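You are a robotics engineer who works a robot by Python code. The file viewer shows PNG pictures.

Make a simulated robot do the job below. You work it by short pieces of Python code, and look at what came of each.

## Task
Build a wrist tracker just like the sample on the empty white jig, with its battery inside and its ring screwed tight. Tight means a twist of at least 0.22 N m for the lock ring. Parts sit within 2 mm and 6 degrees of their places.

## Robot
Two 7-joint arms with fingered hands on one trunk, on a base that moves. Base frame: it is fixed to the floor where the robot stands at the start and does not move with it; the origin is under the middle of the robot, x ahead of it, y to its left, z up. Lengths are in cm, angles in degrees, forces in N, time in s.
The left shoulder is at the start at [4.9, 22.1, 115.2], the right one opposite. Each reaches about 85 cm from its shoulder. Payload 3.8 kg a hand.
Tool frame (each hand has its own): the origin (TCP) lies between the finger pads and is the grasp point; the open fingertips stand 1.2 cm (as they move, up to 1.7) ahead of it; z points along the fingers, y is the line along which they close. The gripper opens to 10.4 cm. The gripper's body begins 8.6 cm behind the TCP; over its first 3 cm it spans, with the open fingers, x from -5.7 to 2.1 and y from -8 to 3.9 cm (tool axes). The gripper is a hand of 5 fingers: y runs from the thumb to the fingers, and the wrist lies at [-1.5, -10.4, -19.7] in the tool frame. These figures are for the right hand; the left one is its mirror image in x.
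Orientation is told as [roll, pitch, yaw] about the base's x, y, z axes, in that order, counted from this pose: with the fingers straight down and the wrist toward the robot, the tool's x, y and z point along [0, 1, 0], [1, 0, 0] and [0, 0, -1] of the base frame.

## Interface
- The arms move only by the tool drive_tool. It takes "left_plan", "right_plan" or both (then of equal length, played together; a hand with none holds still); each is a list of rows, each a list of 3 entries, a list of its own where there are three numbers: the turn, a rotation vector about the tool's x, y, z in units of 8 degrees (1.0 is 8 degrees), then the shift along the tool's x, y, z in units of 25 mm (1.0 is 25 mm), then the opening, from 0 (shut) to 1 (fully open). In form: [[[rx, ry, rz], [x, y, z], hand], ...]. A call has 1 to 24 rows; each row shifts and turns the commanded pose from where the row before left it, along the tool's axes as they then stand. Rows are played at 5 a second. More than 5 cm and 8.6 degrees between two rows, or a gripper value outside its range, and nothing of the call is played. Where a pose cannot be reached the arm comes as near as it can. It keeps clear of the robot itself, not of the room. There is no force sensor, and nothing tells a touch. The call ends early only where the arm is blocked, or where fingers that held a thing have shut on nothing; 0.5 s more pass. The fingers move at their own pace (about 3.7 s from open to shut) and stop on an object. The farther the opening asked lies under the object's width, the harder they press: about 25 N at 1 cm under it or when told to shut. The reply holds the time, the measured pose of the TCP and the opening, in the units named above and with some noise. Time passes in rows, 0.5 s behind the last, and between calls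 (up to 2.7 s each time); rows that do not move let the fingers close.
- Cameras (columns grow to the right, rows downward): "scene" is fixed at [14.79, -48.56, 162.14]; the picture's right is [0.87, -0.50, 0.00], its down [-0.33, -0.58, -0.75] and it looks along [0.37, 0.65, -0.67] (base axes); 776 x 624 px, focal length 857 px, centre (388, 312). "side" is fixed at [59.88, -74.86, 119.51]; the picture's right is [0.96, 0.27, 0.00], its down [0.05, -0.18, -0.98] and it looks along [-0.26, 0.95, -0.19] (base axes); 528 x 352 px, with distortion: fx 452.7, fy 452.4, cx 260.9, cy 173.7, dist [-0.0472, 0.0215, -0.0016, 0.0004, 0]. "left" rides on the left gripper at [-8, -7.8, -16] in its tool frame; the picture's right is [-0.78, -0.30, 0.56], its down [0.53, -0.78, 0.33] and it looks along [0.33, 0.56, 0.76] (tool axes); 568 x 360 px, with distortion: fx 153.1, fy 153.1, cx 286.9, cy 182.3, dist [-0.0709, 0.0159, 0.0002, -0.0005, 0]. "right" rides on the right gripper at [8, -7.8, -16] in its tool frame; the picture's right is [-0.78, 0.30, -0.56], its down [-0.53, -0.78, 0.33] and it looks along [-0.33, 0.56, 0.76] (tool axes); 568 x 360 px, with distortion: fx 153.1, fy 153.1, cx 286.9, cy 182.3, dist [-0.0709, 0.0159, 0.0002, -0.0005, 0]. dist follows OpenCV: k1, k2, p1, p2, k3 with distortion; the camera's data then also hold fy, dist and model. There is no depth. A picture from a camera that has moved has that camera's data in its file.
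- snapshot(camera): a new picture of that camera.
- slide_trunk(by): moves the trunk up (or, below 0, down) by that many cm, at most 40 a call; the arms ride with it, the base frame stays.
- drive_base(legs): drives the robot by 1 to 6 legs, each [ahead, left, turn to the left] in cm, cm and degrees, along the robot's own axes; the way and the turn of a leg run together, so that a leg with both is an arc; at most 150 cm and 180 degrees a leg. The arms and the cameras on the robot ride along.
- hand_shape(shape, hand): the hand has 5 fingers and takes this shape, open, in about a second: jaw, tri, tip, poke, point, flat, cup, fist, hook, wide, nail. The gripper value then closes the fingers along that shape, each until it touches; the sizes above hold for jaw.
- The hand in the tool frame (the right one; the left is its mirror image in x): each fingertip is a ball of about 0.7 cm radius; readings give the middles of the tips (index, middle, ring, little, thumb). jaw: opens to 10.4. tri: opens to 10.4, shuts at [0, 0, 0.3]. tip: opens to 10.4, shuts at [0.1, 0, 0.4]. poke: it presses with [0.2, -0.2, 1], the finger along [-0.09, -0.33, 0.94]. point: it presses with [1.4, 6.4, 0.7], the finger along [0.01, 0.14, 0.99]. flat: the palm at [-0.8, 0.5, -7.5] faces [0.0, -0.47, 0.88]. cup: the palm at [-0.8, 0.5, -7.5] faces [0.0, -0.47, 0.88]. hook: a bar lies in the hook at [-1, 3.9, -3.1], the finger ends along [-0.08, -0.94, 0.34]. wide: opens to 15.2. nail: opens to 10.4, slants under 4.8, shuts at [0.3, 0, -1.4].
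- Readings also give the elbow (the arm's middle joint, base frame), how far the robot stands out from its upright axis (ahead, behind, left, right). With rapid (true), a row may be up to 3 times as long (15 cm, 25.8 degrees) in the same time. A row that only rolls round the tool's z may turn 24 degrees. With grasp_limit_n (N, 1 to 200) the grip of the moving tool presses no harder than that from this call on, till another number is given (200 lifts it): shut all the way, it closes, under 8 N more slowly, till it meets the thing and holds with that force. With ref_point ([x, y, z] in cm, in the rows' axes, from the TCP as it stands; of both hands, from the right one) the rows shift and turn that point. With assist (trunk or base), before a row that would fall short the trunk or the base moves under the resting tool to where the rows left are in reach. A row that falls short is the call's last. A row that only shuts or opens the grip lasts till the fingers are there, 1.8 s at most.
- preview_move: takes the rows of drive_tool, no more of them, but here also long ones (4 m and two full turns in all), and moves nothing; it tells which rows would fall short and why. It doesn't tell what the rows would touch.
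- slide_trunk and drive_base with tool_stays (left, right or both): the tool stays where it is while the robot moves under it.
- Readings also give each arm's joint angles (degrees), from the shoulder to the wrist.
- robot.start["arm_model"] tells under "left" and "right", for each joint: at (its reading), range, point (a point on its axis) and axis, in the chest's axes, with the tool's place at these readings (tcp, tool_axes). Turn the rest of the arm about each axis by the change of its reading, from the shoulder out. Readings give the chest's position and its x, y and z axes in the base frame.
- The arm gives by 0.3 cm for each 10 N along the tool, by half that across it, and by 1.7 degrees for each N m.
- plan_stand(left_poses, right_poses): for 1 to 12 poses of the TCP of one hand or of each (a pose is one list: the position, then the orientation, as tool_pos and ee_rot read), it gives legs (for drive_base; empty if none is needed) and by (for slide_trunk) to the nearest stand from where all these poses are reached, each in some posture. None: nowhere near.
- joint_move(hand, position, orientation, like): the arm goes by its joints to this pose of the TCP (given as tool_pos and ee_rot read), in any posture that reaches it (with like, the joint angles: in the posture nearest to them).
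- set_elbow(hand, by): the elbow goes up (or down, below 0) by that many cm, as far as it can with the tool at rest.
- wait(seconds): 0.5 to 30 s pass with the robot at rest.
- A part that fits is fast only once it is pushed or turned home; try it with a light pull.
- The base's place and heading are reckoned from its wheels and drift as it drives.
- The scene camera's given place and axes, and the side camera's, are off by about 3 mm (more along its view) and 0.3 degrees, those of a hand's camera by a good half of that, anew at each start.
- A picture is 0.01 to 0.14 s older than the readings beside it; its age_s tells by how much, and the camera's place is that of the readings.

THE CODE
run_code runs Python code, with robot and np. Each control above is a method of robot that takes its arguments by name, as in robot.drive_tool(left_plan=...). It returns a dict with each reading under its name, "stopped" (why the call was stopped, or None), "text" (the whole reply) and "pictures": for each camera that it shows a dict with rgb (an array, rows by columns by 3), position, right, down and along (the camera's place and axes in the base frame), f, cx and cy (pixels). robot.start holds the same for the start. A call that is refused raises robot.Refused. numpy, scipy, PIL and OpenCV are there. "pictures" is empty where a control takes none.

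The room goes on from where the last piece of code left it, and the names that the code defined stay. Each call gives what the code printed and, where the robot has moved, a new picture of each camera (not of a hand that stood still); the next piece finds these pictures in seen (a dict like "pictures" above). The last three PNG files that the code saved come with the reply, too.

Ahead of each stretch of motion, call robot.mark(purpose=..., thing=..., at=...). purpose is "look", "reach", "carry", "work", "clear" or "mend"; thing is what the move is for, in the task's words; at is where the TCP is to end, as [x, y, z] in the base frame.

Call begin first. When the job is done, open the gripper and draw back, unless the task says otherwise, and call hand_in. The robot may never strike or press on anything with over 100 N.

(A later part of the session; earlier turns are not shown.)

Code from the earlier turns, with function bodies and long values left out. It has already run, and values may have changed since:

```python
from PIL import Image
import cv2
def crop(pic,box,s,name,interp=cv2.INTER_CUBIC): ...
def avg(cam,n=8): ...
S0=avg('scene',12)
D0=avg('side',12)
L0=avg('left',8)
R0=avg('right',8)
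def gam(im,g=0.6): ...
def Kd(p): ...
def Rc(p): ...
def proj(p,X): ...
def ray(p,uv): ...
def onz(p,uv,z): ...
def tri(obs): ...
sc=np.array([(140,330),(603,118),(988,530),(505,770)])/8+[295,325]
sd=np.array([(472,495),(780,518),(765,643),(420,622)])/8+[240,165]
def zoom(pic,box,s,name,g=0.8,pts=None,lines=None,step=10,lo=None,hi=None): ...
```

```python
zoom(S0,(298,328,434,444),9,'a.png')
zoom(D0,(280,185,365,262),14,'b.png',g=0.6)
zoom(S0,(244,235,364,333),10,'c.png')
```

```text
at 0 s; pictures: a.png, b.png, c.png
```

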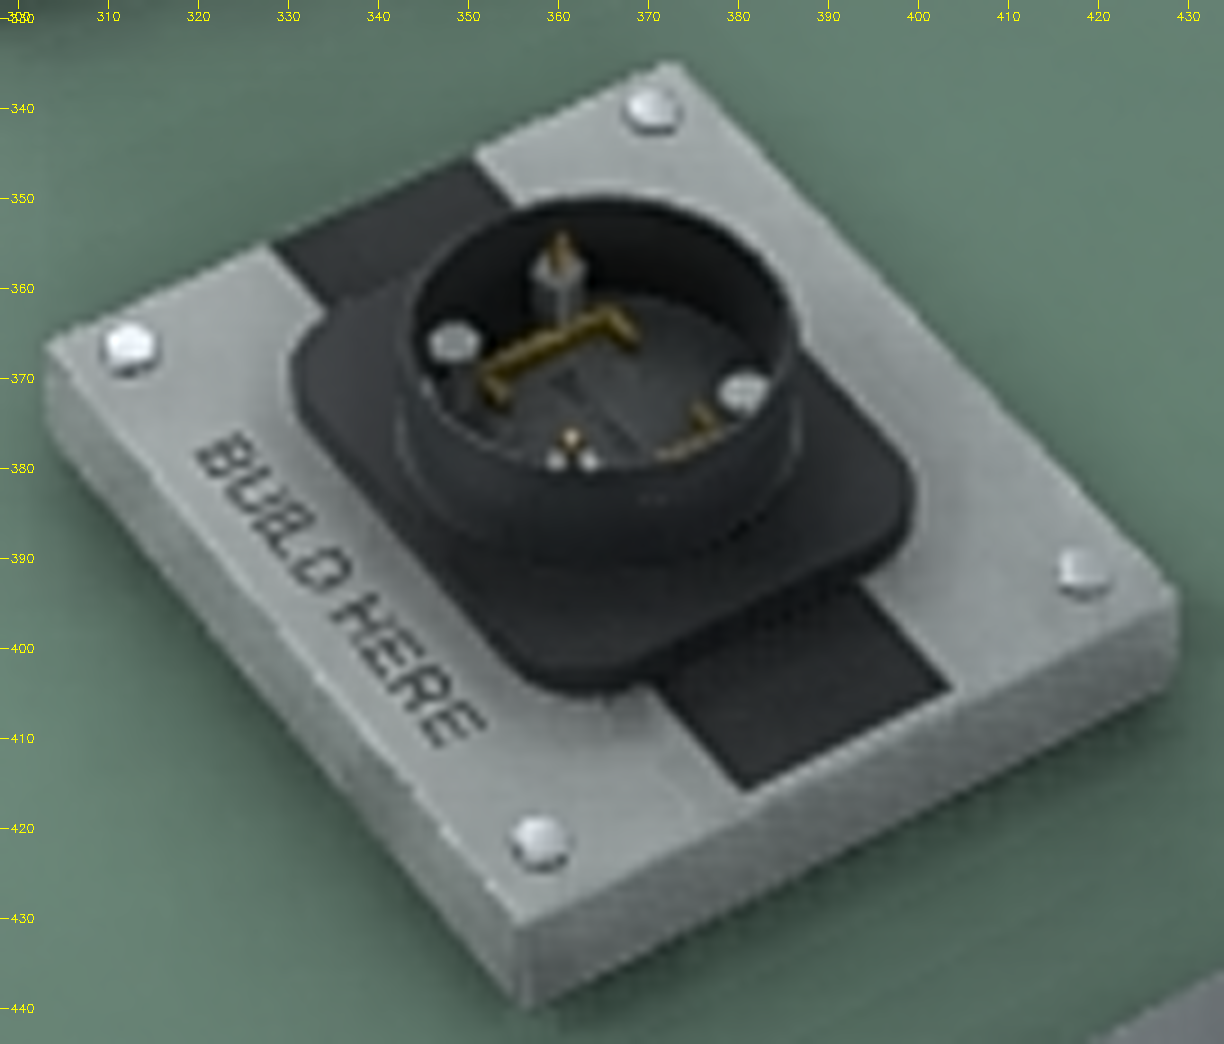

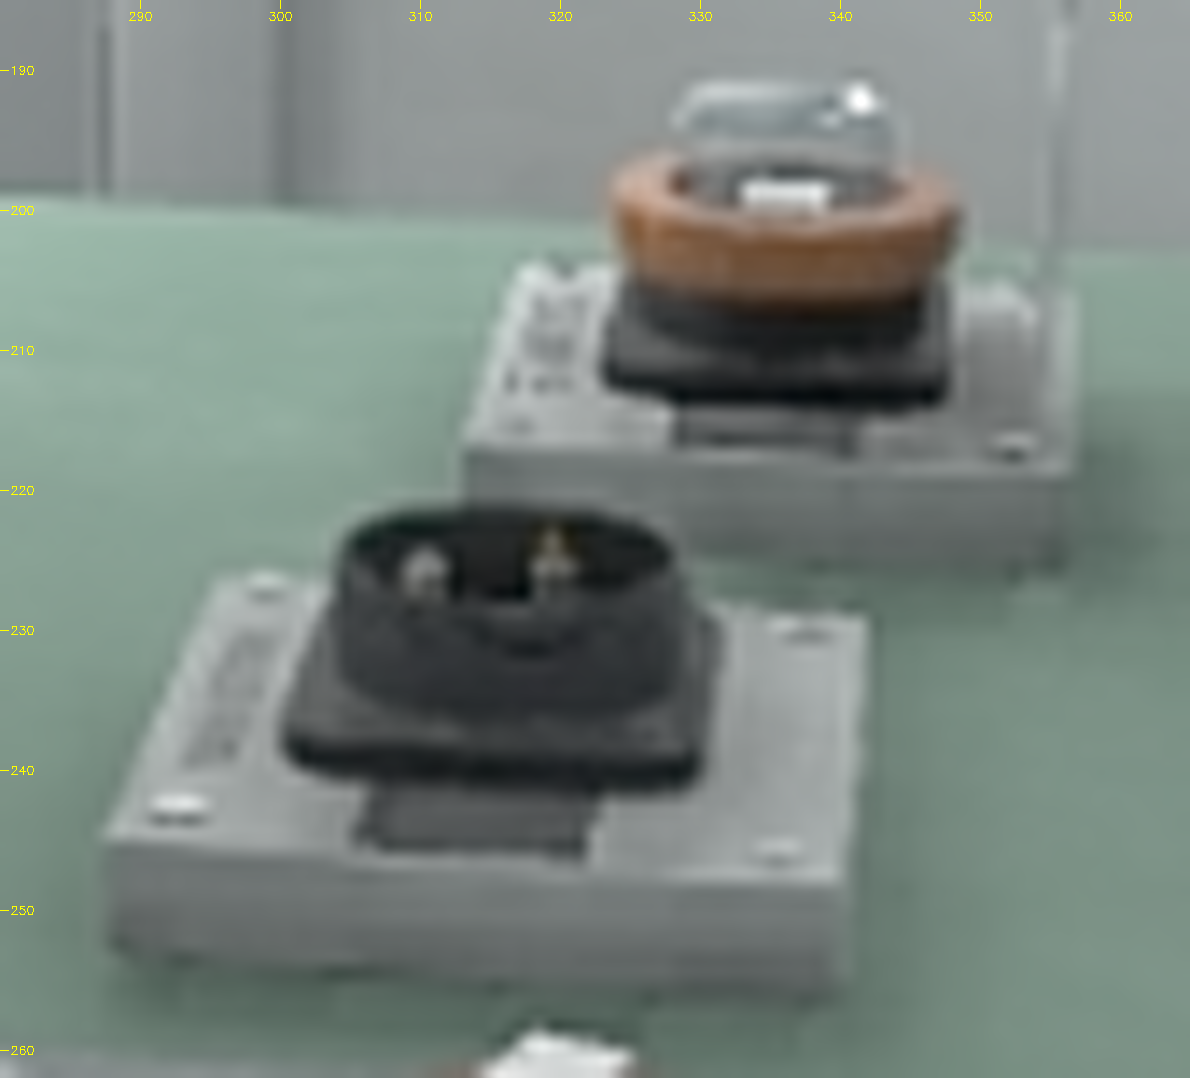

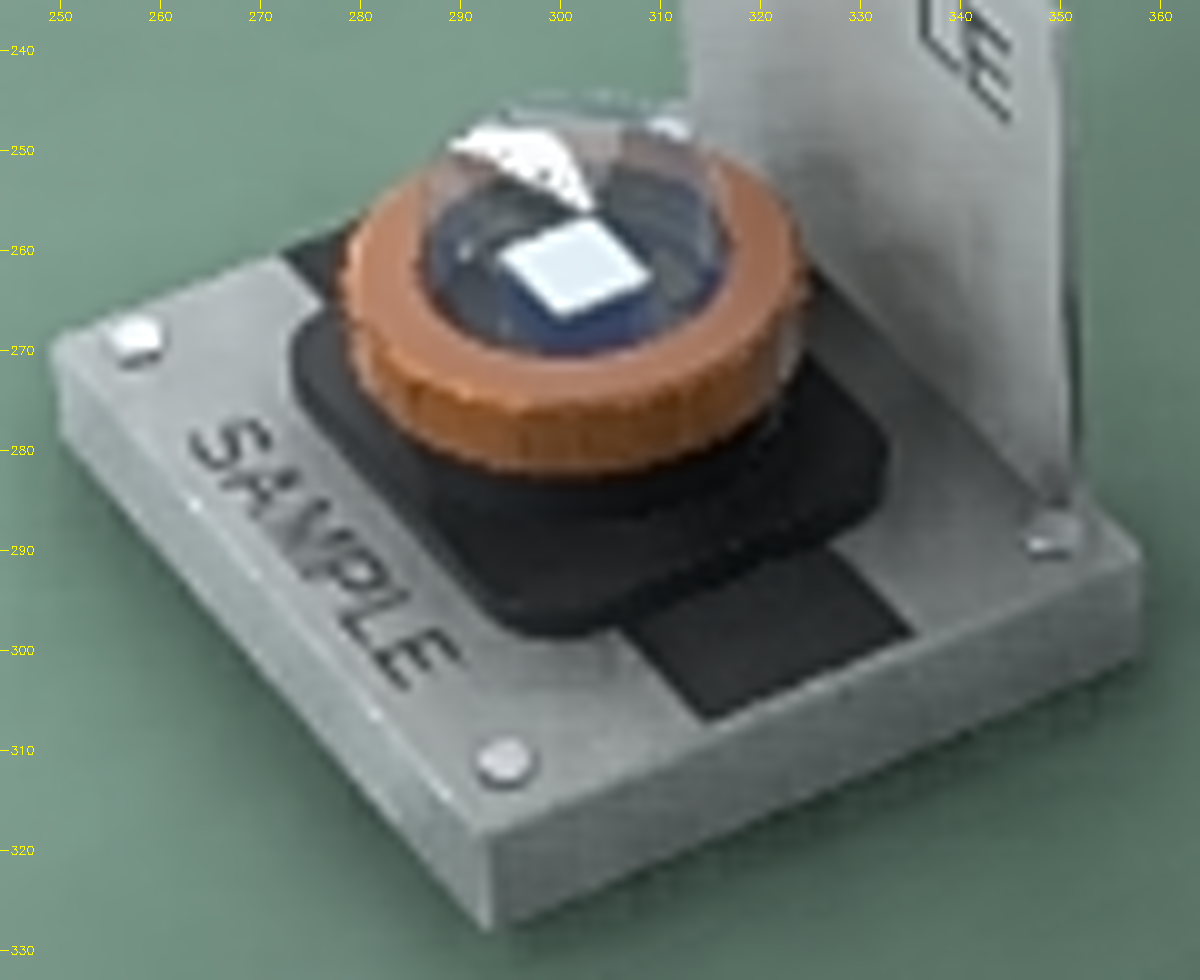

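```python
from scipy.spatial.transform import Rotation as Rot
B0=np.array([[0,1,0],[1,0,0],[0,0,-1.]]).T
def Rtool(rpy): return Rot.from_euler('xyz',rpy,degrees=True).as_matrix()@B0
def state(n=6):
    rs=[robot.snapshot(camera='side') for i in range(n)]
    return rs
rs=state(3)
print(rs[0]['text'])
print([k for k in rs[0]])
st=robot.start
def tips(st,h):
    return np.array(st[h+'_tool_pos'])+np.array(st[h+'_fingertips'])@Rtool(st[h+'_ee_rot']).T
def ballc(p,X,r=0.7):
    v=X-p['position']; v/=np.linalg.norm(v); a=np.cross(v,[0.01,0.02,1]);a/=np.linalg.norm(a);b=np.cross(v,a)
    t=np.linspace(0,2*np.pi,40)
    return proj(p,X+r*(np.outer(np.cos(t),a)+np.outer(np.sin(t),b)))
zoom(S0,(270,50,430,150),8,'a.png',lines=[ballc(S0,X) for X in tips(st,'left')])
zoom(D0,(220,45,390,135),8,'b.png',lines=[ballc(D0,X) for X in np.r_[tips(st,'left'),tips(st,'right')]])
zoom(L0,(230,140,340,280),7,'c.png',lines=[ballc(L0,X) for X in tips(st,'left')])
```

```text
taken
['stopped', 'text', 'taken', 'pictures']
at 0 s; pictures: a.png, b.png, c.png
```

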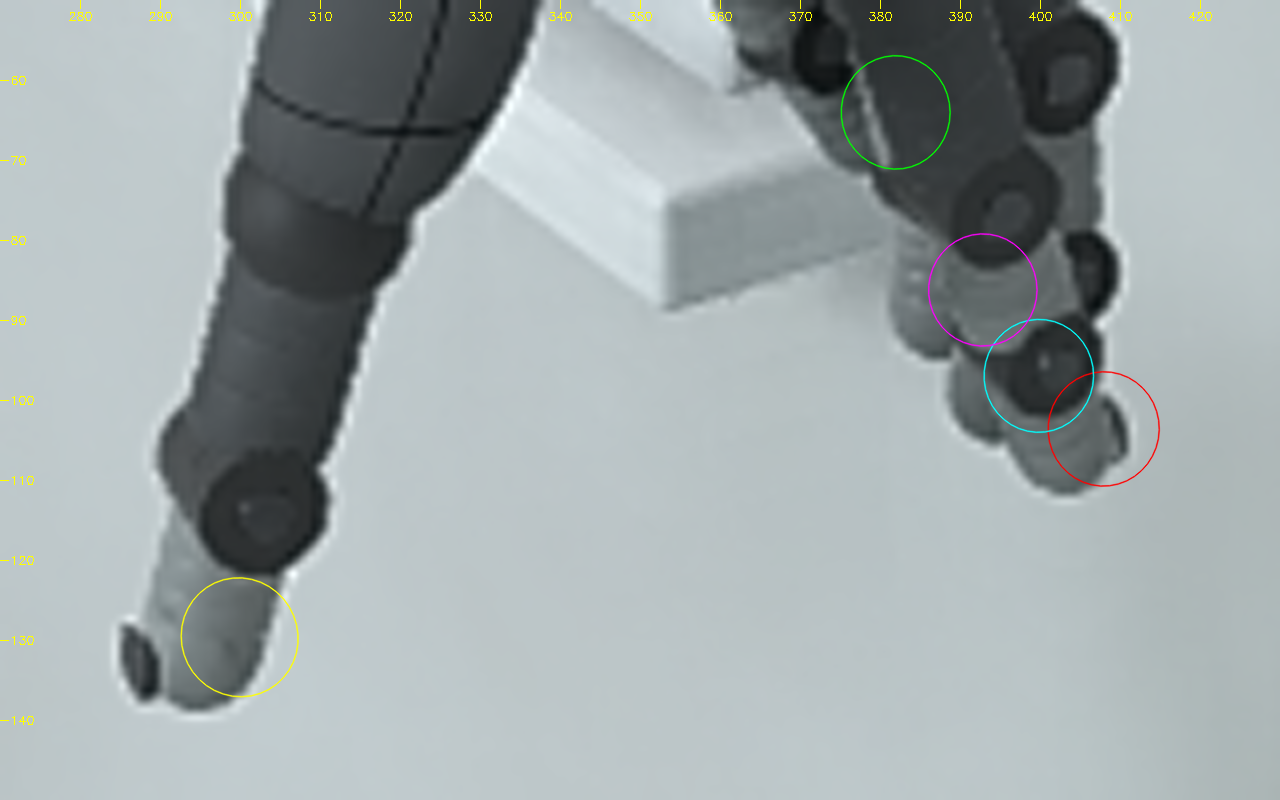

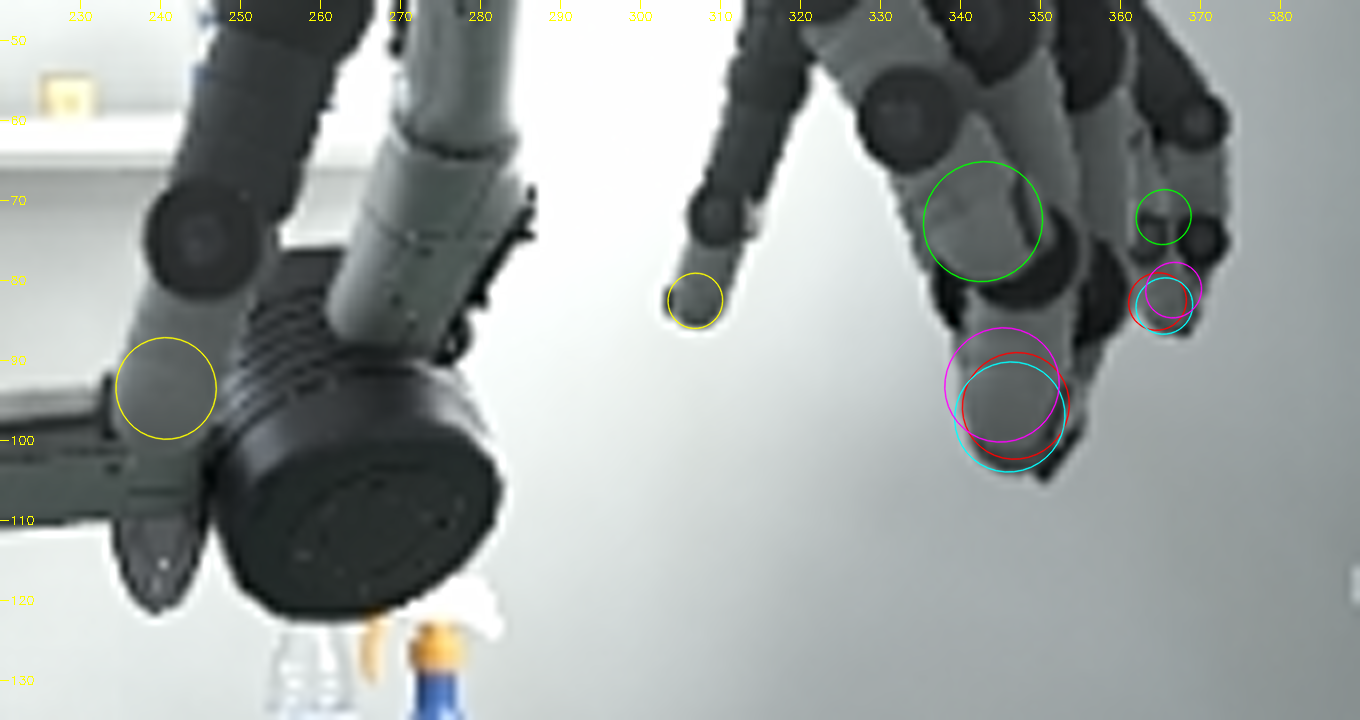

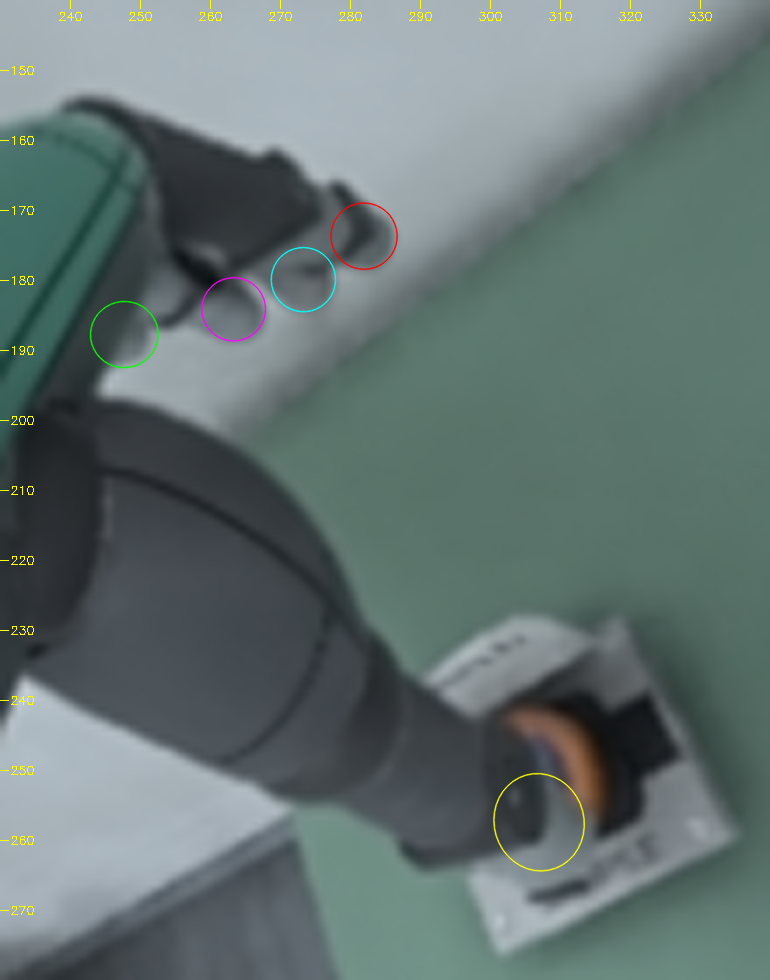

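```python
def montage(items,name,h=12,s=12,cols=4,g=0.8):
    tiles=[]
    for p,c in items:
        x,y=int(c[0]),int(c[1])
        t=zoom(p,(x-h,y-h,x+h,y+h),s,None,g=g,step=5)
        T=np.zeros((2*h*s+4,2*h*s+4,3),np.uint8); T[:t.shape[0],:t.shape[1]]=t; tiles.append(T)
    while len(tiles)%cols: tiles.append(np.zeros_like(tiles[0]))
    Image.fromarray(np.vstack([np.hstack(tiles[i:i+cols]) for i in range(0,len(tiles),cols)])).save(name)
montage([(S0,(335,490)),(S0,(515,392)),(S0,(438,612)),(S0,(140,272)),(S0,(404,177)),(D0,(228,303)),(D0,(404,318)),(D0,(392,267)),(D0,(254,258)),(D0,(278,199)),(D0,(188,331)),(L0,(294,329)),(L0,(413,90)),(R0,(252,151)),(R0,(187,284)),(L0,(431,130))],'a.png')
```

```text
at 0 s; pictures: a.png
```

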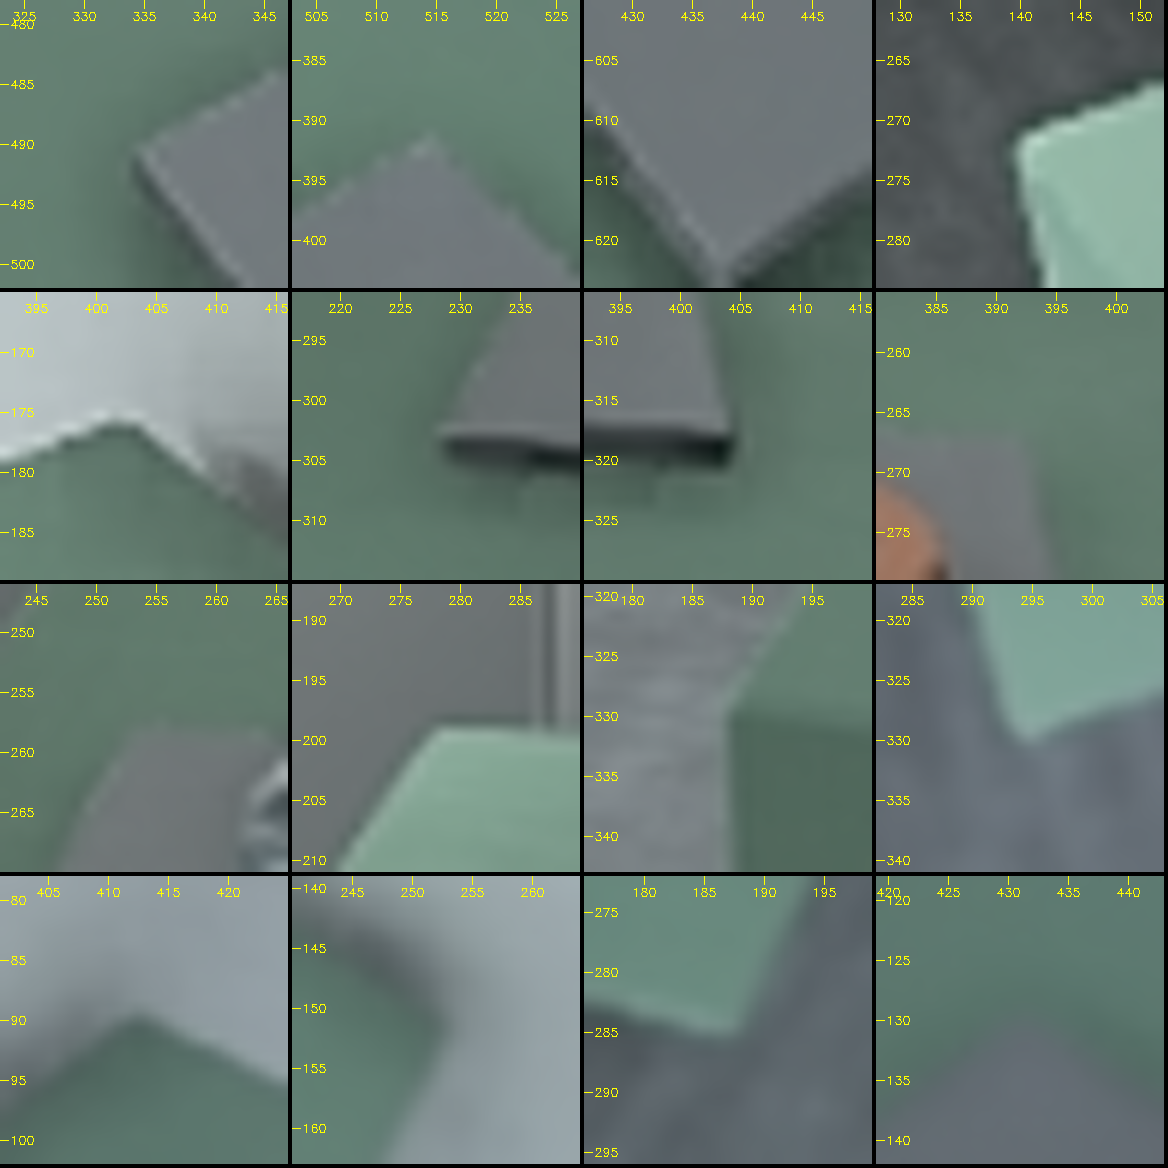

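```python
from scipy.optimize import least_squares
def px(c,o,s): return np.array(c,float)/s+np.array(o)
OBS=[]  # (picture, camera name, point name, uv, sigma)
def add(p,cam,o,s,sig,**kw):
    for k,v in kw.items(): OBS.append((p,cam,k,px(v,o,s),sig))
add(S0,'scene',(298,328),9,.3,sNW=(130,347),sNE=(652,107),sSE=(1083,570),sSW=(539,838))
add(S0,'scene',(298,328),9,.5,jNW=(43,343),jNE=(671,58),jSE=(1183,597),jSW=(522,922))
add(D0,'side',(280,185),14,.4,sNW=(265,586),sNE=(808,627),sSE=(780,847),sSW=(178,804),jNW=(220,578),jNE=(868,617),jSE=(847,882),jSW=(103,835),kSW=(463,441),kSE=(1070,470),schip=(786,194),pin1=(553,566),post1=(424,566))
add(S0,'scene',(325,335),14,.3,pin1=(491,322),post1=(328,434))
add(L0,'left',(280,130),6,.5,jNE=(393,566),jSE=(622,424),jSW=(791,627),jNW=(523,768),mNW=(1035,707),mNE=(580,237))
add(L0,'left',(280,130),6,.3,blue=(1091,228),red=(873,358),ring=(773,203),bat=(1023,559))
add(R0,'right',(0,105),6,.7,sNE=(65,104),sSE=(545,297),sSW=(280,486),jSE=(603,293),jSW=(312,528),mNW=(340,762),mNE=(908,213),mSE=(1278,403),mSW=(980,922))
add(R0,'right',(0,105),6,.3,blue=(1033,574),red=(802,473),ring=(991,357),bat=(581,670))
add(S0,'scene',(244,235),10,.5,kSW=(489,838),kNW=(47,345),kSE=(1143,555),schip=(574,266))
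add(L0,'left',(230,140),7,.5,kSW=(741,834),kNW=(500,956),kSE=(621,615))
add(S0,'scene',(360,465),13,.3,bat=(298.5,285))
add(S0,'scene',(475,485),18,.3,blue=(571.5,445),hole2=(801,749),bchip=(532,753))
add(S0,'scene',(355,405),6,.4,red=(600,285),ring=(1010,208))
add(D0,'side',(250,245),14,.3,blue=(910.5,522),red=(978.5,225),hole2=(918,684),bchip=(805,634))
add(D0,'side',(240,165),8,.4,ring=(1016,875))
add(S0,'scene',(0,0),1,.6,mNW=(334.3,490.3),mNE=(514.8,391.2),mSW=(437.5,622.3),tNW=(139.6,271.6))
add(D0,'side',(0,0),1,.5,mSW=(228,302.6),mSE=(404.5,317.5),mNE=(392.4,267.5),mNW=(253.2,257.8),tNW=(278,198.8),tSW=(187.6,329.5))
add(L0,'left',(0,0),1,.6,tNW=(294,330.6),tSE=(412.5,89.2),mSE=(431.7,129.5))
add(R0,'right',(0,0),1,.6,tSE=(253.5,150.8),tSW=(187.7,285.7))
KNOWN={}
tl=tips(st,'left'); tr=tips(st,'right')
KNOWN.update(l_th0=tl[4],l_ix0=tl[0],r_th0=tr[4])
add(S0,'scene',(270,50),8,.8,l_th0=(203,654),l_ix0=(1066,440))
add(D0,'side',(220,45),8,.8,l_th0=(698,302),r_th0=(168,392))
GROUPS=[['sNW','sNE','sSE','sSW'],['jNW','jNE','jSE','jSW','kSW','kNW','kSE'],['mNW','mNE','mSE','mSW'],['tNW','tSW','tSE'],['blue','red'],['pin1','post1']]
CAMS=['scene','side','left','right']
COR={c:np.zeros(6) for c in CAMS}
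def fix(p,cam,c=None):
    c=COR[cam] if c is None else c
    M=Rc(p); q=dict(p); q['position']=p['position']+c[:3]@M
    M2=Rot.from_rotvec(np.radians(c[3:])).as_matrix()@M
    q['right'],q['down'],q['along']=M2
    return q
PT={}
def BA(verbose=True):
    names=sorted({o[2] for o in OBS})
    for n in names:
        if n not in PT: PT[n]=KNOWN[n].copy() if n in KNOWN else tri([(fix(o[0],o[1]),o[3]) for o in OBS if o[2]==n])[0]
    pics={}
    for o in OBS: pics.setdefault(id(o[0]),(o[0],o[1],[]))[2].append(o)
    hp=[k for k,v in pics.items() if v[1] in('left','right')]
    def unpack(x):
        C={c:x[6*i:6*i+6] for i,c in enumerate(CAMS)}
        X={n:x[24+3*i:27+3*i] for i,n in enumerate(names)}
        o=24+3*len(names); E={k:x[o+6*i:o+6*i+6] for i,k in enumerate(hp)}
        return C,X,E
    def f(x):
        C,X,E=unpack(x); r=[]
        for k,(p,cam,ol) in pics.items():
            q=fix(p,cam,C[cam]+E.get(k,0))
            r.append(((proj(q,[X[o[2]] for o in ol])-np.array([o[3] for o in ol]))/np.array([o[4] for o in ol])[:,None]).ravel())
        for c in CAMS:
            s=np.array([.25,.25,.4,.25,.25,.25])*(1 if c in('scene','side') else .6); r.append(C[c]/s)
        for k in hp: r.append(E[k]/np.array([.03,.03,.03,.07,.07,.07]))
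        for n in KNOWN:
            if n in X: r.append((X[n]-KNOWN[n])/0.06)
        for g in GROUPS:
            z=np.array([X[n][2] for n in g]); r.append((z-z.mean())/0.01)
        return np.concatenate(r)
    x0=np.concatenate([COR[c] for c in CAMS]+[PT[n] for n in names]+[np.zeros(6*len(hp))])
    s=least_squares(f,x0,loss='soft_l1',f_scale=2)
    C,X,E=unpack(s.x); COR.update(C); PT.update(X)
    cov=np.linalg.inv(s.jac.T@s.jac); sd=np.sqrt(np.diag(cov))
    if verbose:
        print('cost',s.cost,len(s.fun)-len(s.x))
        for c in CAMS: print(c,C[c])
        for i,n in enumerate(names): print(n,X[n],sd[24+3*i:27+3*i],[ (o[1][:2],tuple(np.round(proj(fix(o[0],o[1]),X[n])[0]-o[3],1).tolist())) for o in OBS if o[2]==n])
BA()
```

```text
cost 25.89266908319152 107
scene [ 0.25 -0.04 -0.48  0.01 -0.13 -0.01]
side [ 0.   -0.18  0.45  0.06  0.08 -0.07]
left [-0.05 -0.01  0.19 -0.07  0.05 -0.05]
right [ 0.13 -0.14  0.12  0.01 -0.06 -0.13]
bat [41.59 -1.5  89.35] [0.09 0.12 0.19] [('le', (-0.0, 0.2)), ('ri', (0.3, -0.3)), ('sc', (-0.1, -0.0))]
bchip [ 49.64 -11.89  89.55] [0.1  0.12 0.18] [('sc', (-0.0, 0.0)), ('si', (0.0, -0.0))]
blue [ 50.59 -10.81  90.46] [0.1  0.11 0.17] [('le', (0.0, 0.1)), ('ri', (0.1, 0.1)), ('sc', (0.0, -0.1)), ('si', (0.0, 0.1))]
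hole2 [ 50.98 -12.58  89.47] [0.1  0.12 0.18] [('sc', (-0.0, 0.1)), ('si', (0.1, -0.1))]
jNE [51.74 18.99 89.71] [0.11 0.17 0.18] [('sc', (-0.1, -0.2)), ('si', (-0.1, -0.3)), ('le', (0.4, -0.6))]
jNW [41.84 18.27 89.71] [0.1  0.16 0.18] [('sc', (-0.1, 0.0)), ('si', (-0.1, -0.2)), ('le', (-0.2, -0.5))]
jSE [52.59  6.99 89.71] [0.11 0.14 0.18] [('sc', (0.1, -0.6)), ('si', (-0.3, 0.3)), ('le', (0.0, -0.1)), ('ri', (0.2, 0.3))]
jSW [42.65  6.29 89.71] [0.09 0.13 0.18] [('sc', (0.4, 0.4)), ('si', (0.2, 0.2)), ('le', (0.2, -0.3)), ('ri', (-1.9, -0.9))]
kNW [43.45 38.43 89.71] [0.12 0.24 0.18] [('sc', (0.0, -0.1)), ('le', (0.2, -0.0))]
kSE [54.22 27.22 89.71] [0.12 0.19 0.18] [('si', (-0.1, 0.3)), ('sc', (0.2, -0.1)), ('le', (-0.1, 0.4))]
kSW [44.38 26.39 89.71] [0.11 0.19 0.18] [('si', (0.0, 0.2)), ('sc', (0.0, 0.4)), ('le', (-0.9, 0.1))]
l_ix0 [ 55.45  18.54 120.24] [0.05 0.06 0.05] [('sc', (0.1, -0.0))]
l_th0 [ 43.74  19.22 120.23] [0.06 0.06 0.05] [('sc', (0.3, -0.5)), ('si', (0.3, -0.1))]
mNE [62.1   3.26 88.43] [0.14 0.14 0.18] [('le', (-0.7, -0.4)), ('ri', (-0.1, 0.0)), ('sc', (-0.1, 0.7)), ('si', (0.0, -0.3))]
mNW [37.29  1.23 88.43] [0.09 0.13 0.18] [('le', (-0.1, -0.1)), ('ri', (-0.2, -0.1)), ('sc', (0.2, 0.1)), ('si', (0.0, 0.0))]
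mSE [ 63.58 -14.55  88.43] [0.15 0.15 0.18] [('ri', (0.6, 0.5)), ('si', (0.0, -0.1)), ('le', (-0.3, 0.2))]
mSW [ 38.75 -16.68  88.43] [0.09 0.13 0.18] [('ri', (0.3, 0.6)), ('sc', (-0.1, -0.0)), ('si', (0.3, -0.0))]
pin1 [47.58 14.46 91.52] [0.1  0.16 0.18] [('si', (0.1, -0.1)), ('sc', (-0.0, 0.0))]
post1 [45.78 13.97 91.52] [0.1  0.15 0.18] [('si', (0.2, -0.1)), ('sc', (-0.0, 0.1))]
r_th0 [ 44.08 -26.02 118.71] [0.06 0.06 0.06] [('si', (0.1, 0.0))]
red [50.06 -2.16 90.46] [0.09 0.12 0.17] [('le', (-0.1, -0.0)), ('ri', (0.0, -0.2)), ('sc', (0.1, 0.1)), ('si', (-0.0, 0.0))]
ring [57.96 -3.8  89.6 ] [0.12 0.12 0.18] [('le', (-0.0, 0.2)), ('ri', (0.3, -0.2)), ('sc', (0.0, -0.1)), ('si', (-0.2, 0.1))]
sNE [50.97 18.11 89.83] [0.11 0.16 0.18] [('sc', (-0.0, 0.0)), ('si', (0.1, -0.6)), ('ri', (0.4, 0.3))]
sNW [42.77 17.51 89.83] [0.09 0.16 0.18] [('sc', (-0.0, 0.0)), ('si', (0.2, 0.1))]
sSE [51.61  7.87 89.83] [0.1  0.14 0.18] [('sc', (0.0, -0.1)), ('si', (-0.2, 0.1)), ('ri', (0.4, 0.0))]
sSW [43.42  7.35 89.83] [0.09 0.14 0.18] [('sc', (0.0, -0.0)), ('si', (-0.1, 0.3)), ('ri', (0.1, -0.4))]
schip [48.9  32.93 92.69] [0.12 0.26 0.21] [('si', (-0.0, 0.0)), ('sc', (0.0, -0.0))]
tNW [30.91 47.66 87.86] [0.13 0.3  0.21] [('sc', (-0.2, -0.0)), ('si', (-0.2, 0.2)), ('le', (-0.2, -0.6))]
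tSE [ 79.7  -21.38  87.86] [0.29 0.2  0.21] [('le', (-0.4, -0.1)), ('ri', (0.1, 0.7))]
tSW [ 35.66 -24.3   87.86] [0.12 0.17 0.21] [('si', (-0.4, -0.2)), ('ri', (0.2, -0.9))]
at 0 s; pictures: none, as the robot has not moved
```

```python
def circ(c,r,z=None,n=60):
    t=np.linspace(0,2*np.pi,n); z=c[2] if z is None else z
    return np.c_[c[0]+r*np.cos(t),c[1]+r*np.sin(t),np.full(n,z)]
def report():
    global S,D,L,R,JC,JY
    S,D,L,R=fix(S0,'scene'),fix(D0,'side'),fix(L0,'left'),fix(R0,'right')
    JC=np.mean([PT[k] for k in('sNW','sNE','sSE','sSW','jNW','jNE','jSE','jSW')],0)
    ex=PT['sNE']-PT['sNW']+PT['sSE']-PT['sSW']+PT['jNE']-PT['jNW']+PT['jSE']-PT['jSW']
    ey=PT['sNE']-PT['sSE']+PT['sNW']-PT['sSW']+PT['jNE']-PT['jSE']+PT['jNW']-PT['jSW']
    JY=np.degrees(np.arctan2(ex[1]-ey[0],ex[0]+ey[1])); print('jig',JC,JY)
report()
def Rz(a): return Rot.from_euler('z',a,degrees=True).as_matrix()
def toJ(X): 
    Y=(np.atleast_2d(X)-[JC[0],JC[1],0])@Rz(JY); return Y
zp=PT['pin1'][2]
for n,c in dict(pin1=(491,322),post1=(328,434),post2=(779,512),pin2=(512,618)).items():
    X=onz(S,px(c,(325,335),14),zp); Y=toJ(X)[0]; print(n,X,Y,np.hypot(*Y[:2]),np.degrees(np.arctan2(Y[1],Y[0])))
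for z in (90.4,90.6,90.8):
    print(z,toJ(onz(S,px([(372,478),(572,380),(608,412),(402,516),(708,532),(738,572),(645,610),(490,485),(615,607)],(325,335),14),z)).round(2).tolist())
bt=onz(S,px([(113,288),(358,137),(487,279),(236,436)],(360,465),13),PT['bat'][2]); print(bt)
for i in range(4):
    d=bt[(i+1)%4]-bt[i]; print('bat',np.linalg.norm(d),np.degrees(np.arctan2(d[1],d[0])))
bl=onz(S,px([(422,326),(720,346),(724,565),(420,543)],(475,485),18),PT['blue'][2]); print(bl)
for i in range(4):
    d=bl[(i+1)%4]-bl[i]; print('blue',np.linalg.norm(d),np.degrees(np.arctan2(d[1],d[0])))
for c in [(243,446),(801,749),(532,753)]:
    X=onz(S,px(c,(475,485),18),89.52)[0]; d=X-PT['blue']; print(X,np.hypot(*d[:2]),np.degrees(np.arctan2(d[1],d[0])))
mod=[circ(JC,2.55,92.0),circ(JC,2.4,92.0),circ(JC,2.6,90.4),circ(PT['ring'],2.9),circ(PT['ring'],1.95),circ(PT['ring'],2.9,88.43),circ(PT['blue'],2.25,89.52)]
dc=onz(S,px((768,708),(360,465),13),88.55)[0]; print('dome',dc)
mod+=[circ(dc,2.55),circ(dc,1.9),circ(dc,1.9,90.2),circ(dc,1.3,90.8)]
zoom(S,(330,335,410,410),14,'a.png',g=.6,lines=[proj(S,m) for m in mod])
zoom(S,(385,410,560,545),7,'b.png',lines=[proj(S,m) for m in mod])
zoom(D,(250,185,395,305),9,'c.png',lines=[proj(D,m) for m in mod])
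```

```text
jig [47.2  12.67 89.77] 3.893247232529382
pin1 [[47.59 14.46 91.52]] [ 0.51  1.76 91.52] 1.8335657372487546 73.85887022691304
post1 [[45.79 13.98 91.52]] [-1.32  1.4  91.52] 1.9226914658639263 133.2845875734198
post2 [[48.59 11.34 91.52]] [ 1.3  -1.42 91.52] 1.9270250650145042 -47.663329547319435
pin2 [[46.11 11.37 91.52]] [-1.18 -1.22 91.52] 1.6974365724824174 -133.93000508793992
90.4 [[-0.73, 1.72, 90.4], [1.29, 1.76, 90.4], [1.34, 1.27, 90.4], [-0.75, 1.2, 90.4], [1.27, -0.37, 90.4], [1.23, -0.9, 90.4], [0.35, -0.84, 90.4], [0.05, 1.1, 90.4], [0.16, -0.67, 90.4]]
90.6 [[-0.83, 1.55, 90.6], [1.19, 1.59, 90.6], [1.24, 1.1, 90.6], [-0.85, 1.03, 90.6], [1.17, -0.54, 90.6], [1.12, -1.06, 90.6], [0.25, -1.0, 90.6], [-0.05, 0.93, 90.6], [0.06, -0.83, 90.6]]
90.8 [[-0.93, 1.38, 90.8], [1.08, 1.42, 90.8], [1.13, 0.94, 90.8], [-0.95, 0.86, 90.8], [1.06, -0.7, 90.8], [1.02, -1.22, 90.8], [0.14, -1.16, 90.8], [-0.15, 0.76, 90.8], [-0.04, -1.0, 90.8]]
[[40.29 -0.79 89.35]
 [42.74 -0.47 89.35]
 [42.93 -2.21 89.35]
 [40.44 -2.53 89.35]]
bat 2.4703687928066307 7.510658510479655
bat 1.7476282572758657 -83.51407066925408
bat 2.5139538492229603 -172.58712004135637
bat 1.7446643025649629 95.05225079647924
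[[ 50.32  -9.75  90.46]
 [ 51.69 -10.69  90.46]
 [ 50.84 -11.89  90.46]
 [ 49.47 -10.93  90.46]]
blue 1.662116491994787 -34.43694083365921
blue 1.4600178659874123 -125.29303086005788
blue 1.6742173563170841 145.25912878583182
blue 1.4513696661405815 54.22500199047196
[49.43 -9.41 89.52] 1.8176770371052509 129.57706396683992
[ 50.97 -12.6   89.52] 1.8274829898628615 -78.05822541234318
[ 49.66 -11.88  89.52] 1.4172063043453869 -131.11274754036396
dome [43.08 -6.34 88.55]
at 0 s; pictures: a.png, b.png, c.png
```

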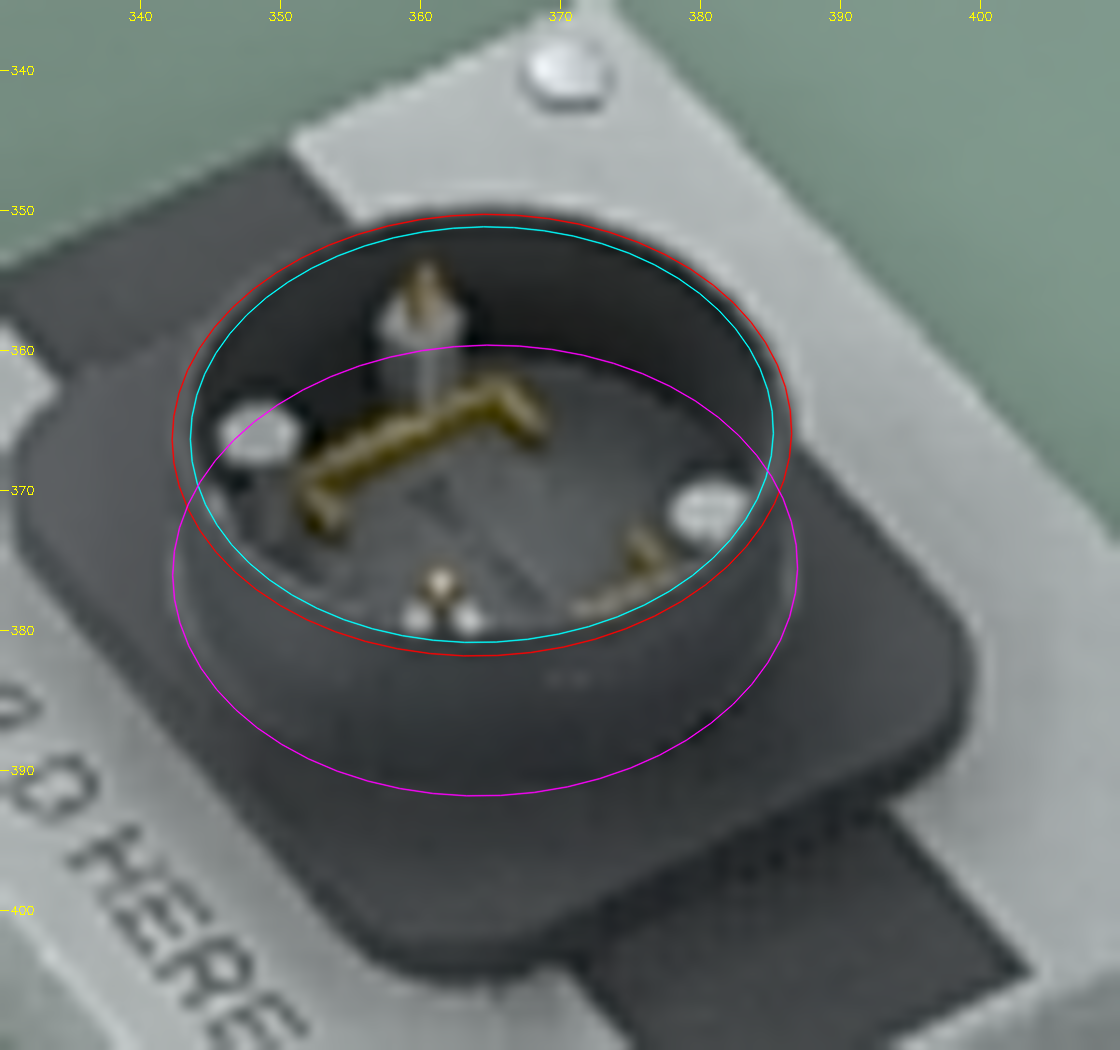

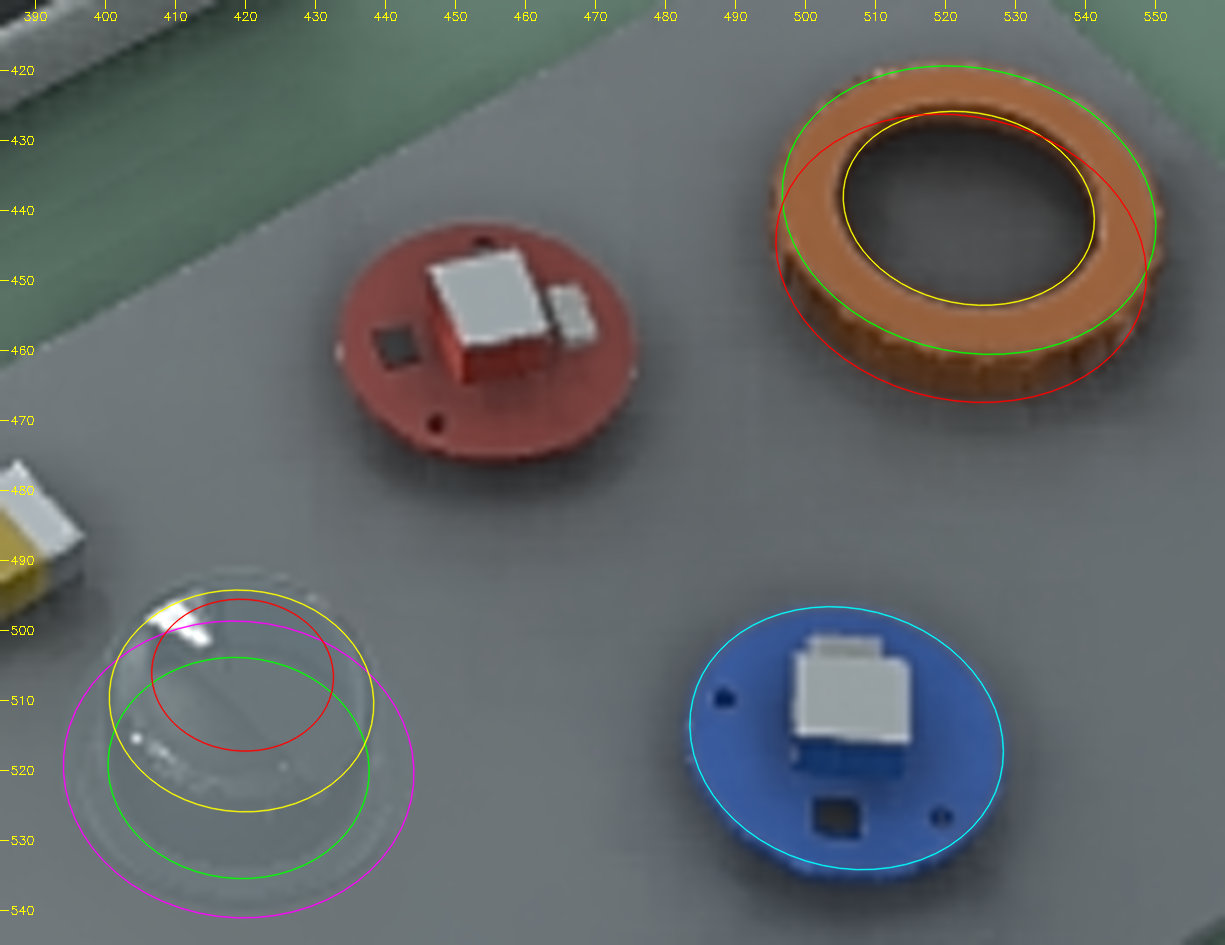

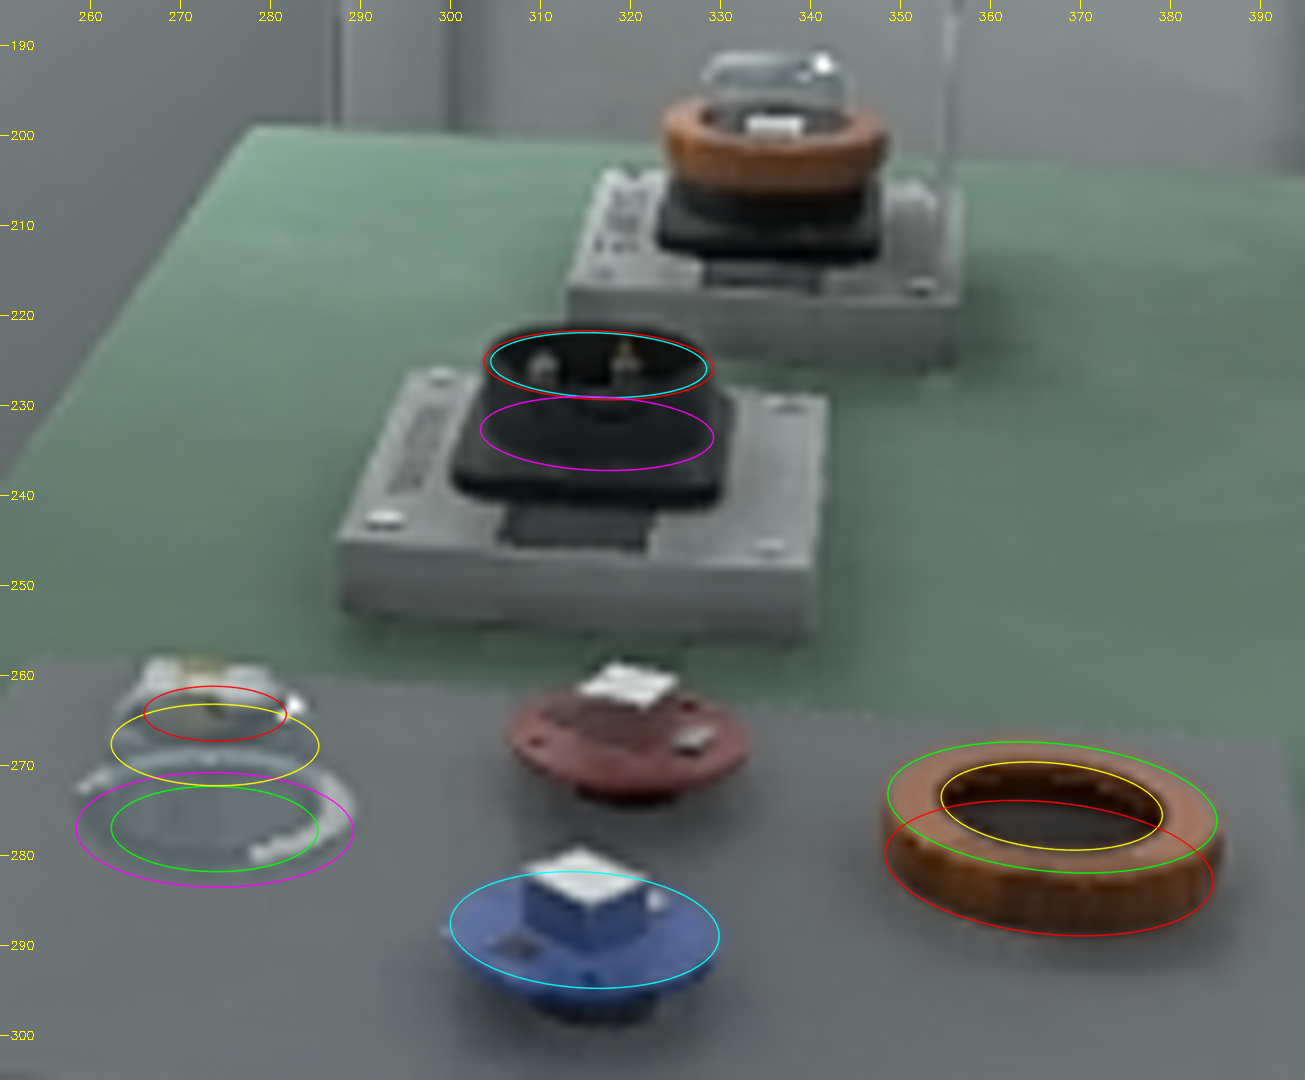

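```python
from scipy.spatial.transform import Slerp
CMD={'left':[np.array([49.68,19.2,120.55]),Rtool([0,0,0]),1.0]}
def rows_to(p0,R0_,g0,p1,R1,g1,n=None,step=4.0,astep=8.0,ease=False):
    ang=np.degrees(Rot.from_matrix(R0_.T@R1).magnitude()); dist=np.linalg.norm(p1-p0)
    if n is None: n=max(1,int(np.ceil(max(dist/step,ang/astep)-1e-6)))
    rv=Rot.from_matrix(R0_.T@R1).as_rotvec(); rows=[]; pp,Rp=p0,R0_
    for i in range(1,n+1):
        t=i/n
        p=p0+(p1-p0)*t; Rn=R0_@Rot.from_rotvec(rv*t).as_matrix()
        rows.append([(np.degrees(Rot.from_matrix(Rp.T@Rn).as_rotvec())/8).tolist(),(Rp.T@(p-pp)/2.5).tolist(),float(g1)])
        pp,Rp=p,Rn
    return rows
def plan(wps,hand='left'):
    p,R_,g=CMD[hand]; rows=[]
    for w in wps:
        p1=np.array(w.get('p',p),float)+np.array(w.get('d',[0,0,0]),float)
        R1=w['R'] if 'R' in w else Rtool(w['rpy']) if 'rpy' in w else Rtool([0,0,w['yaw']]) if 'yaw' in w else R_
        g1=w['w']/10.4 if 'w' in w else g
        rows+=rows_to(p,R_,g,p1,R1,g1,w.get('n'),w.get('step',4.0),w.get('astep',8.0)); p,R_,g=p1,R1,g1
    return rows,[p,R_,g]
def prev(wps,hand='left'):
    rows,_=plan(wps,hand); r=robot.preview_move(**{hand+'_plan':rows}); print(len(rows),r['text']); return r
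big=dict(step=15,astep=30)
prev([dict(p=[41.6,-1.5,95],yaw=-83.3,**big),dict(p=[41.6,-1.5,89.5],**big),dict(p=[41.6,-1.5,96],**big),dict(p=[47.2,12.7,96],yaw=3.9,**big),dict(p=[47.2,12.7,91.7],**big),dict(p=[47.2,12.7,96],**big),dict(p=[50.6,-10.8,95],yaw=55,**big),dict(p=[50.6,-10.8,90.5],**big)])
prev([dict(p=[47.2,12.7,93],yaw=0,**big),dict(yaw=150,astep=10)])
prev([dict(p=[47.2,12.7,93],yaw=0,**big),dict(yaw=-170,astep=10)])
for z in (90.3,90.5,90.7): print(z,proj(S,circ(JC,2.35,z))[:,1].min())
```

```text
13 every row is in reach
left fingertips at the last pose, as now bent (base frame): [[54.3, -6.4, 90.2], [52.9, -5.4, 90.1], [51.6, -4.3, 90.5], [50.2, -3.7, 92.4], [47.1, -15.7, 90.3]]
17 left hand would fall short: row 16, 17 (row 16: joint 3, 7 at its end (1 is at the shoulder); short by 0.1 cm and 10.0 degrees; another posture of the arm reaches the last pose; with assist the robot looks for a place from which the rows are in reach)
left fingertips at the last pose, as now bent (base frame): [[42.3, 16.1, 92.7], [41.4, 14.7, 92.6], [40.4, 13.2, 93.0], [40.0, 11.8, 94.9], [52.2, 9.7, 92.8]]
19 every row is in reach
left fingertips at the last pose, as now bent (base frame): [[41.2, 12.2, 92.7], [41.4, 10.6, 92.6], [41.6, 8.9, 93.0], [42.2, 7.4, 94.9], [52.9, 13.7, 92.8]]
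90.3 361.73983505498813
90.5 360.5467982721959
90.7 359.3506271286277
at 0 s; pictures: scene, side
```

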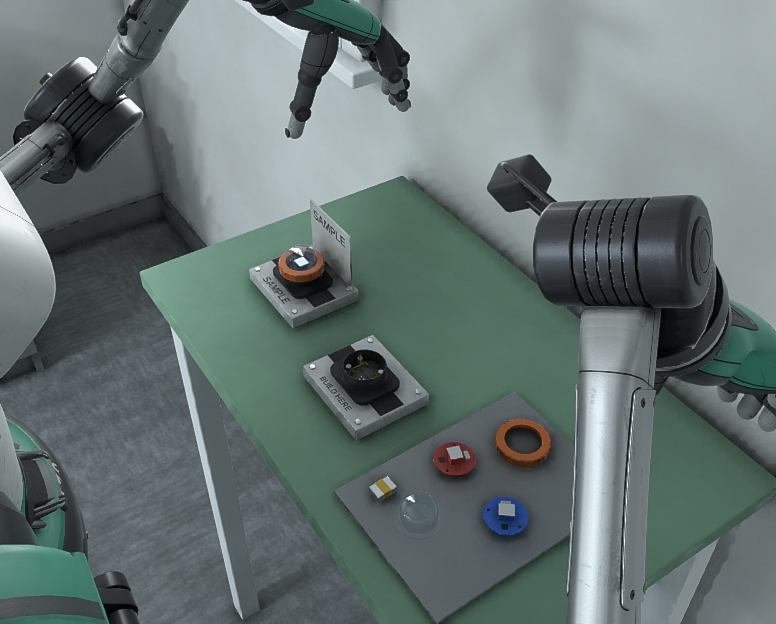

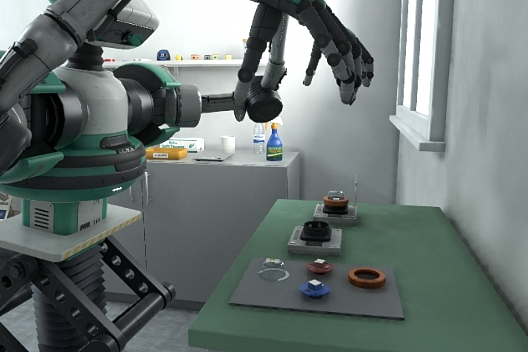

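```python
LOG=[]
def show(r,h='left'):
    print('t',r.get('time_s'),'stopped',r['stopped'],'pos',r[h+'_tool_pos'],'rot',r[h+'_ee_rot'],'w',r[h+'_gripper_width'],'\n tips',r[h+'_fingertips'],'\n joints',r[h+'_joint angles'],'chest',r['chest position'],'base',r['robot x, y, heading'])
def go(wps,hand='left',**kw):
    global last
    rows,end=plan(wps,hand)
    r=robot.drive_tool(**{hand+'_plan':rows},**kw); CMD[hand]=end; last=r; LOG.append((end,{k:v for k,v in r.items() if k!='pictures'}))
    show(r,hand); print(' cmd',end[0],Rot.from_matrix(end[1]@B0.T).as_euler('xyz',degrees=True),'err',np.array(r[hand+'_tool_pos'])-end[0],'rows',len(rows))
    return r
robot.mark(purpose='reach',thing='battery',at=[41.6,-1.5,89.6])
r=robot.hand_shape(shape='tip',hand='left'); show(r)
r=go([dict(p=[44,5,99],yaw=-35,w=2.8,n=10)])
print(r['text'])
S1=avg('scene',5);D1=avg('side',5);L1=avg('left',8);R1=avg('right',4);st1=r
```

```text
t 0.9 stopped None pos [49.65, 19.18, 120.53] rot [0.1, 0.1, 0.0] w 9.82 
 tips [[-0.02, 5.8, 0.24], [0.92, -0.38, -4.21], [2.53, -0.68, -5.38], [3.75, -0.94, -5.51], [0.04, -5.89, 0.28]] 
 joints [94.5, 41.9, -40.4, 105.3, 64.9, -114.7, 44.9] chest [0.86, 0.06, 115.77] base [0.24, 0.07, -0.0]
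t 3.5 stopped None pos [43.89, 4.85, 98.98] rot [0.0, 0.4, -35.1] w 2.73 
 tips [[0.03, 2.19, 0.47], [0.89, -0.37, -4.66], [2.48, -0.67, -5.49], [3.57, -0.78, -6.2], [-0.01, -2.14, 0.33]] 
 joints [75.2, 46.1, -60.4, 126.9, 61.6, -80.8, 38.6] chest [0.87, 0.07, 115.76] base [0.24, 0.07, -0.0]
 cmd [44.  5. 99.] [  0.   0. -35.] err [-0.11 -0.15 -0.02] rows 10
time_s: 3.5
left_tool_pos: [43.89, 4.85, 98.98]
left_ee_rot: [0.0, 0.4, -35.1]
left_gripper_width: 2.73
left_shape: tip
left_fingertips: [[0.03, 2.19, 0.47], [0.89, -0.37, -4.66], [2.48, -0.67, -5.49], [3.57, -0.78, -6.2], [-0.01, -2.14, 0.33]]
left_joint angles: [75.2, 46.1, -60.4, 126.9, 61.6, -80.8, 38.6]
left_elbow: [25.55, 41.54, 108.27]
right_tool_pos: [49.95, -26.01, 118.88]
right_ee_rot: [0.0, 0.1, 0.1]
right_gripper_width: 10.34
right_shape: jaw
right_fingertips: [[0.55, 5.79, 0.35], [-1.06, 5.85, 0.46], [-2.73, 5.88, 0.03], [-4.32, 5.73, -1.91], [0.01, -5.88, 0.17]]
right_joint angles: [90.6, 53.5, -38.6, 106.2, -111.0, 108.6, -142.3]
right_elbow: [23.93, -44.33, 115.02]
left joints allow a turn about the tool's z of: [200.0, -160.0]
trunk travel left (down, up): [-23.0, 22.6]
robot x, y, heading: [0.24, 0.07, -0.0]
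stands out: [57.5, 31.6, 48.2, 52.5]
chest position: [0.87, 0.07, 115.76]
chest axes: [[0.9908, 0.0, -0.1351], [0.0, 1.0, -0.0001], [0.1351, 0.0001, 0.9908]]
at 4 s; pictures: scene, left, side
```

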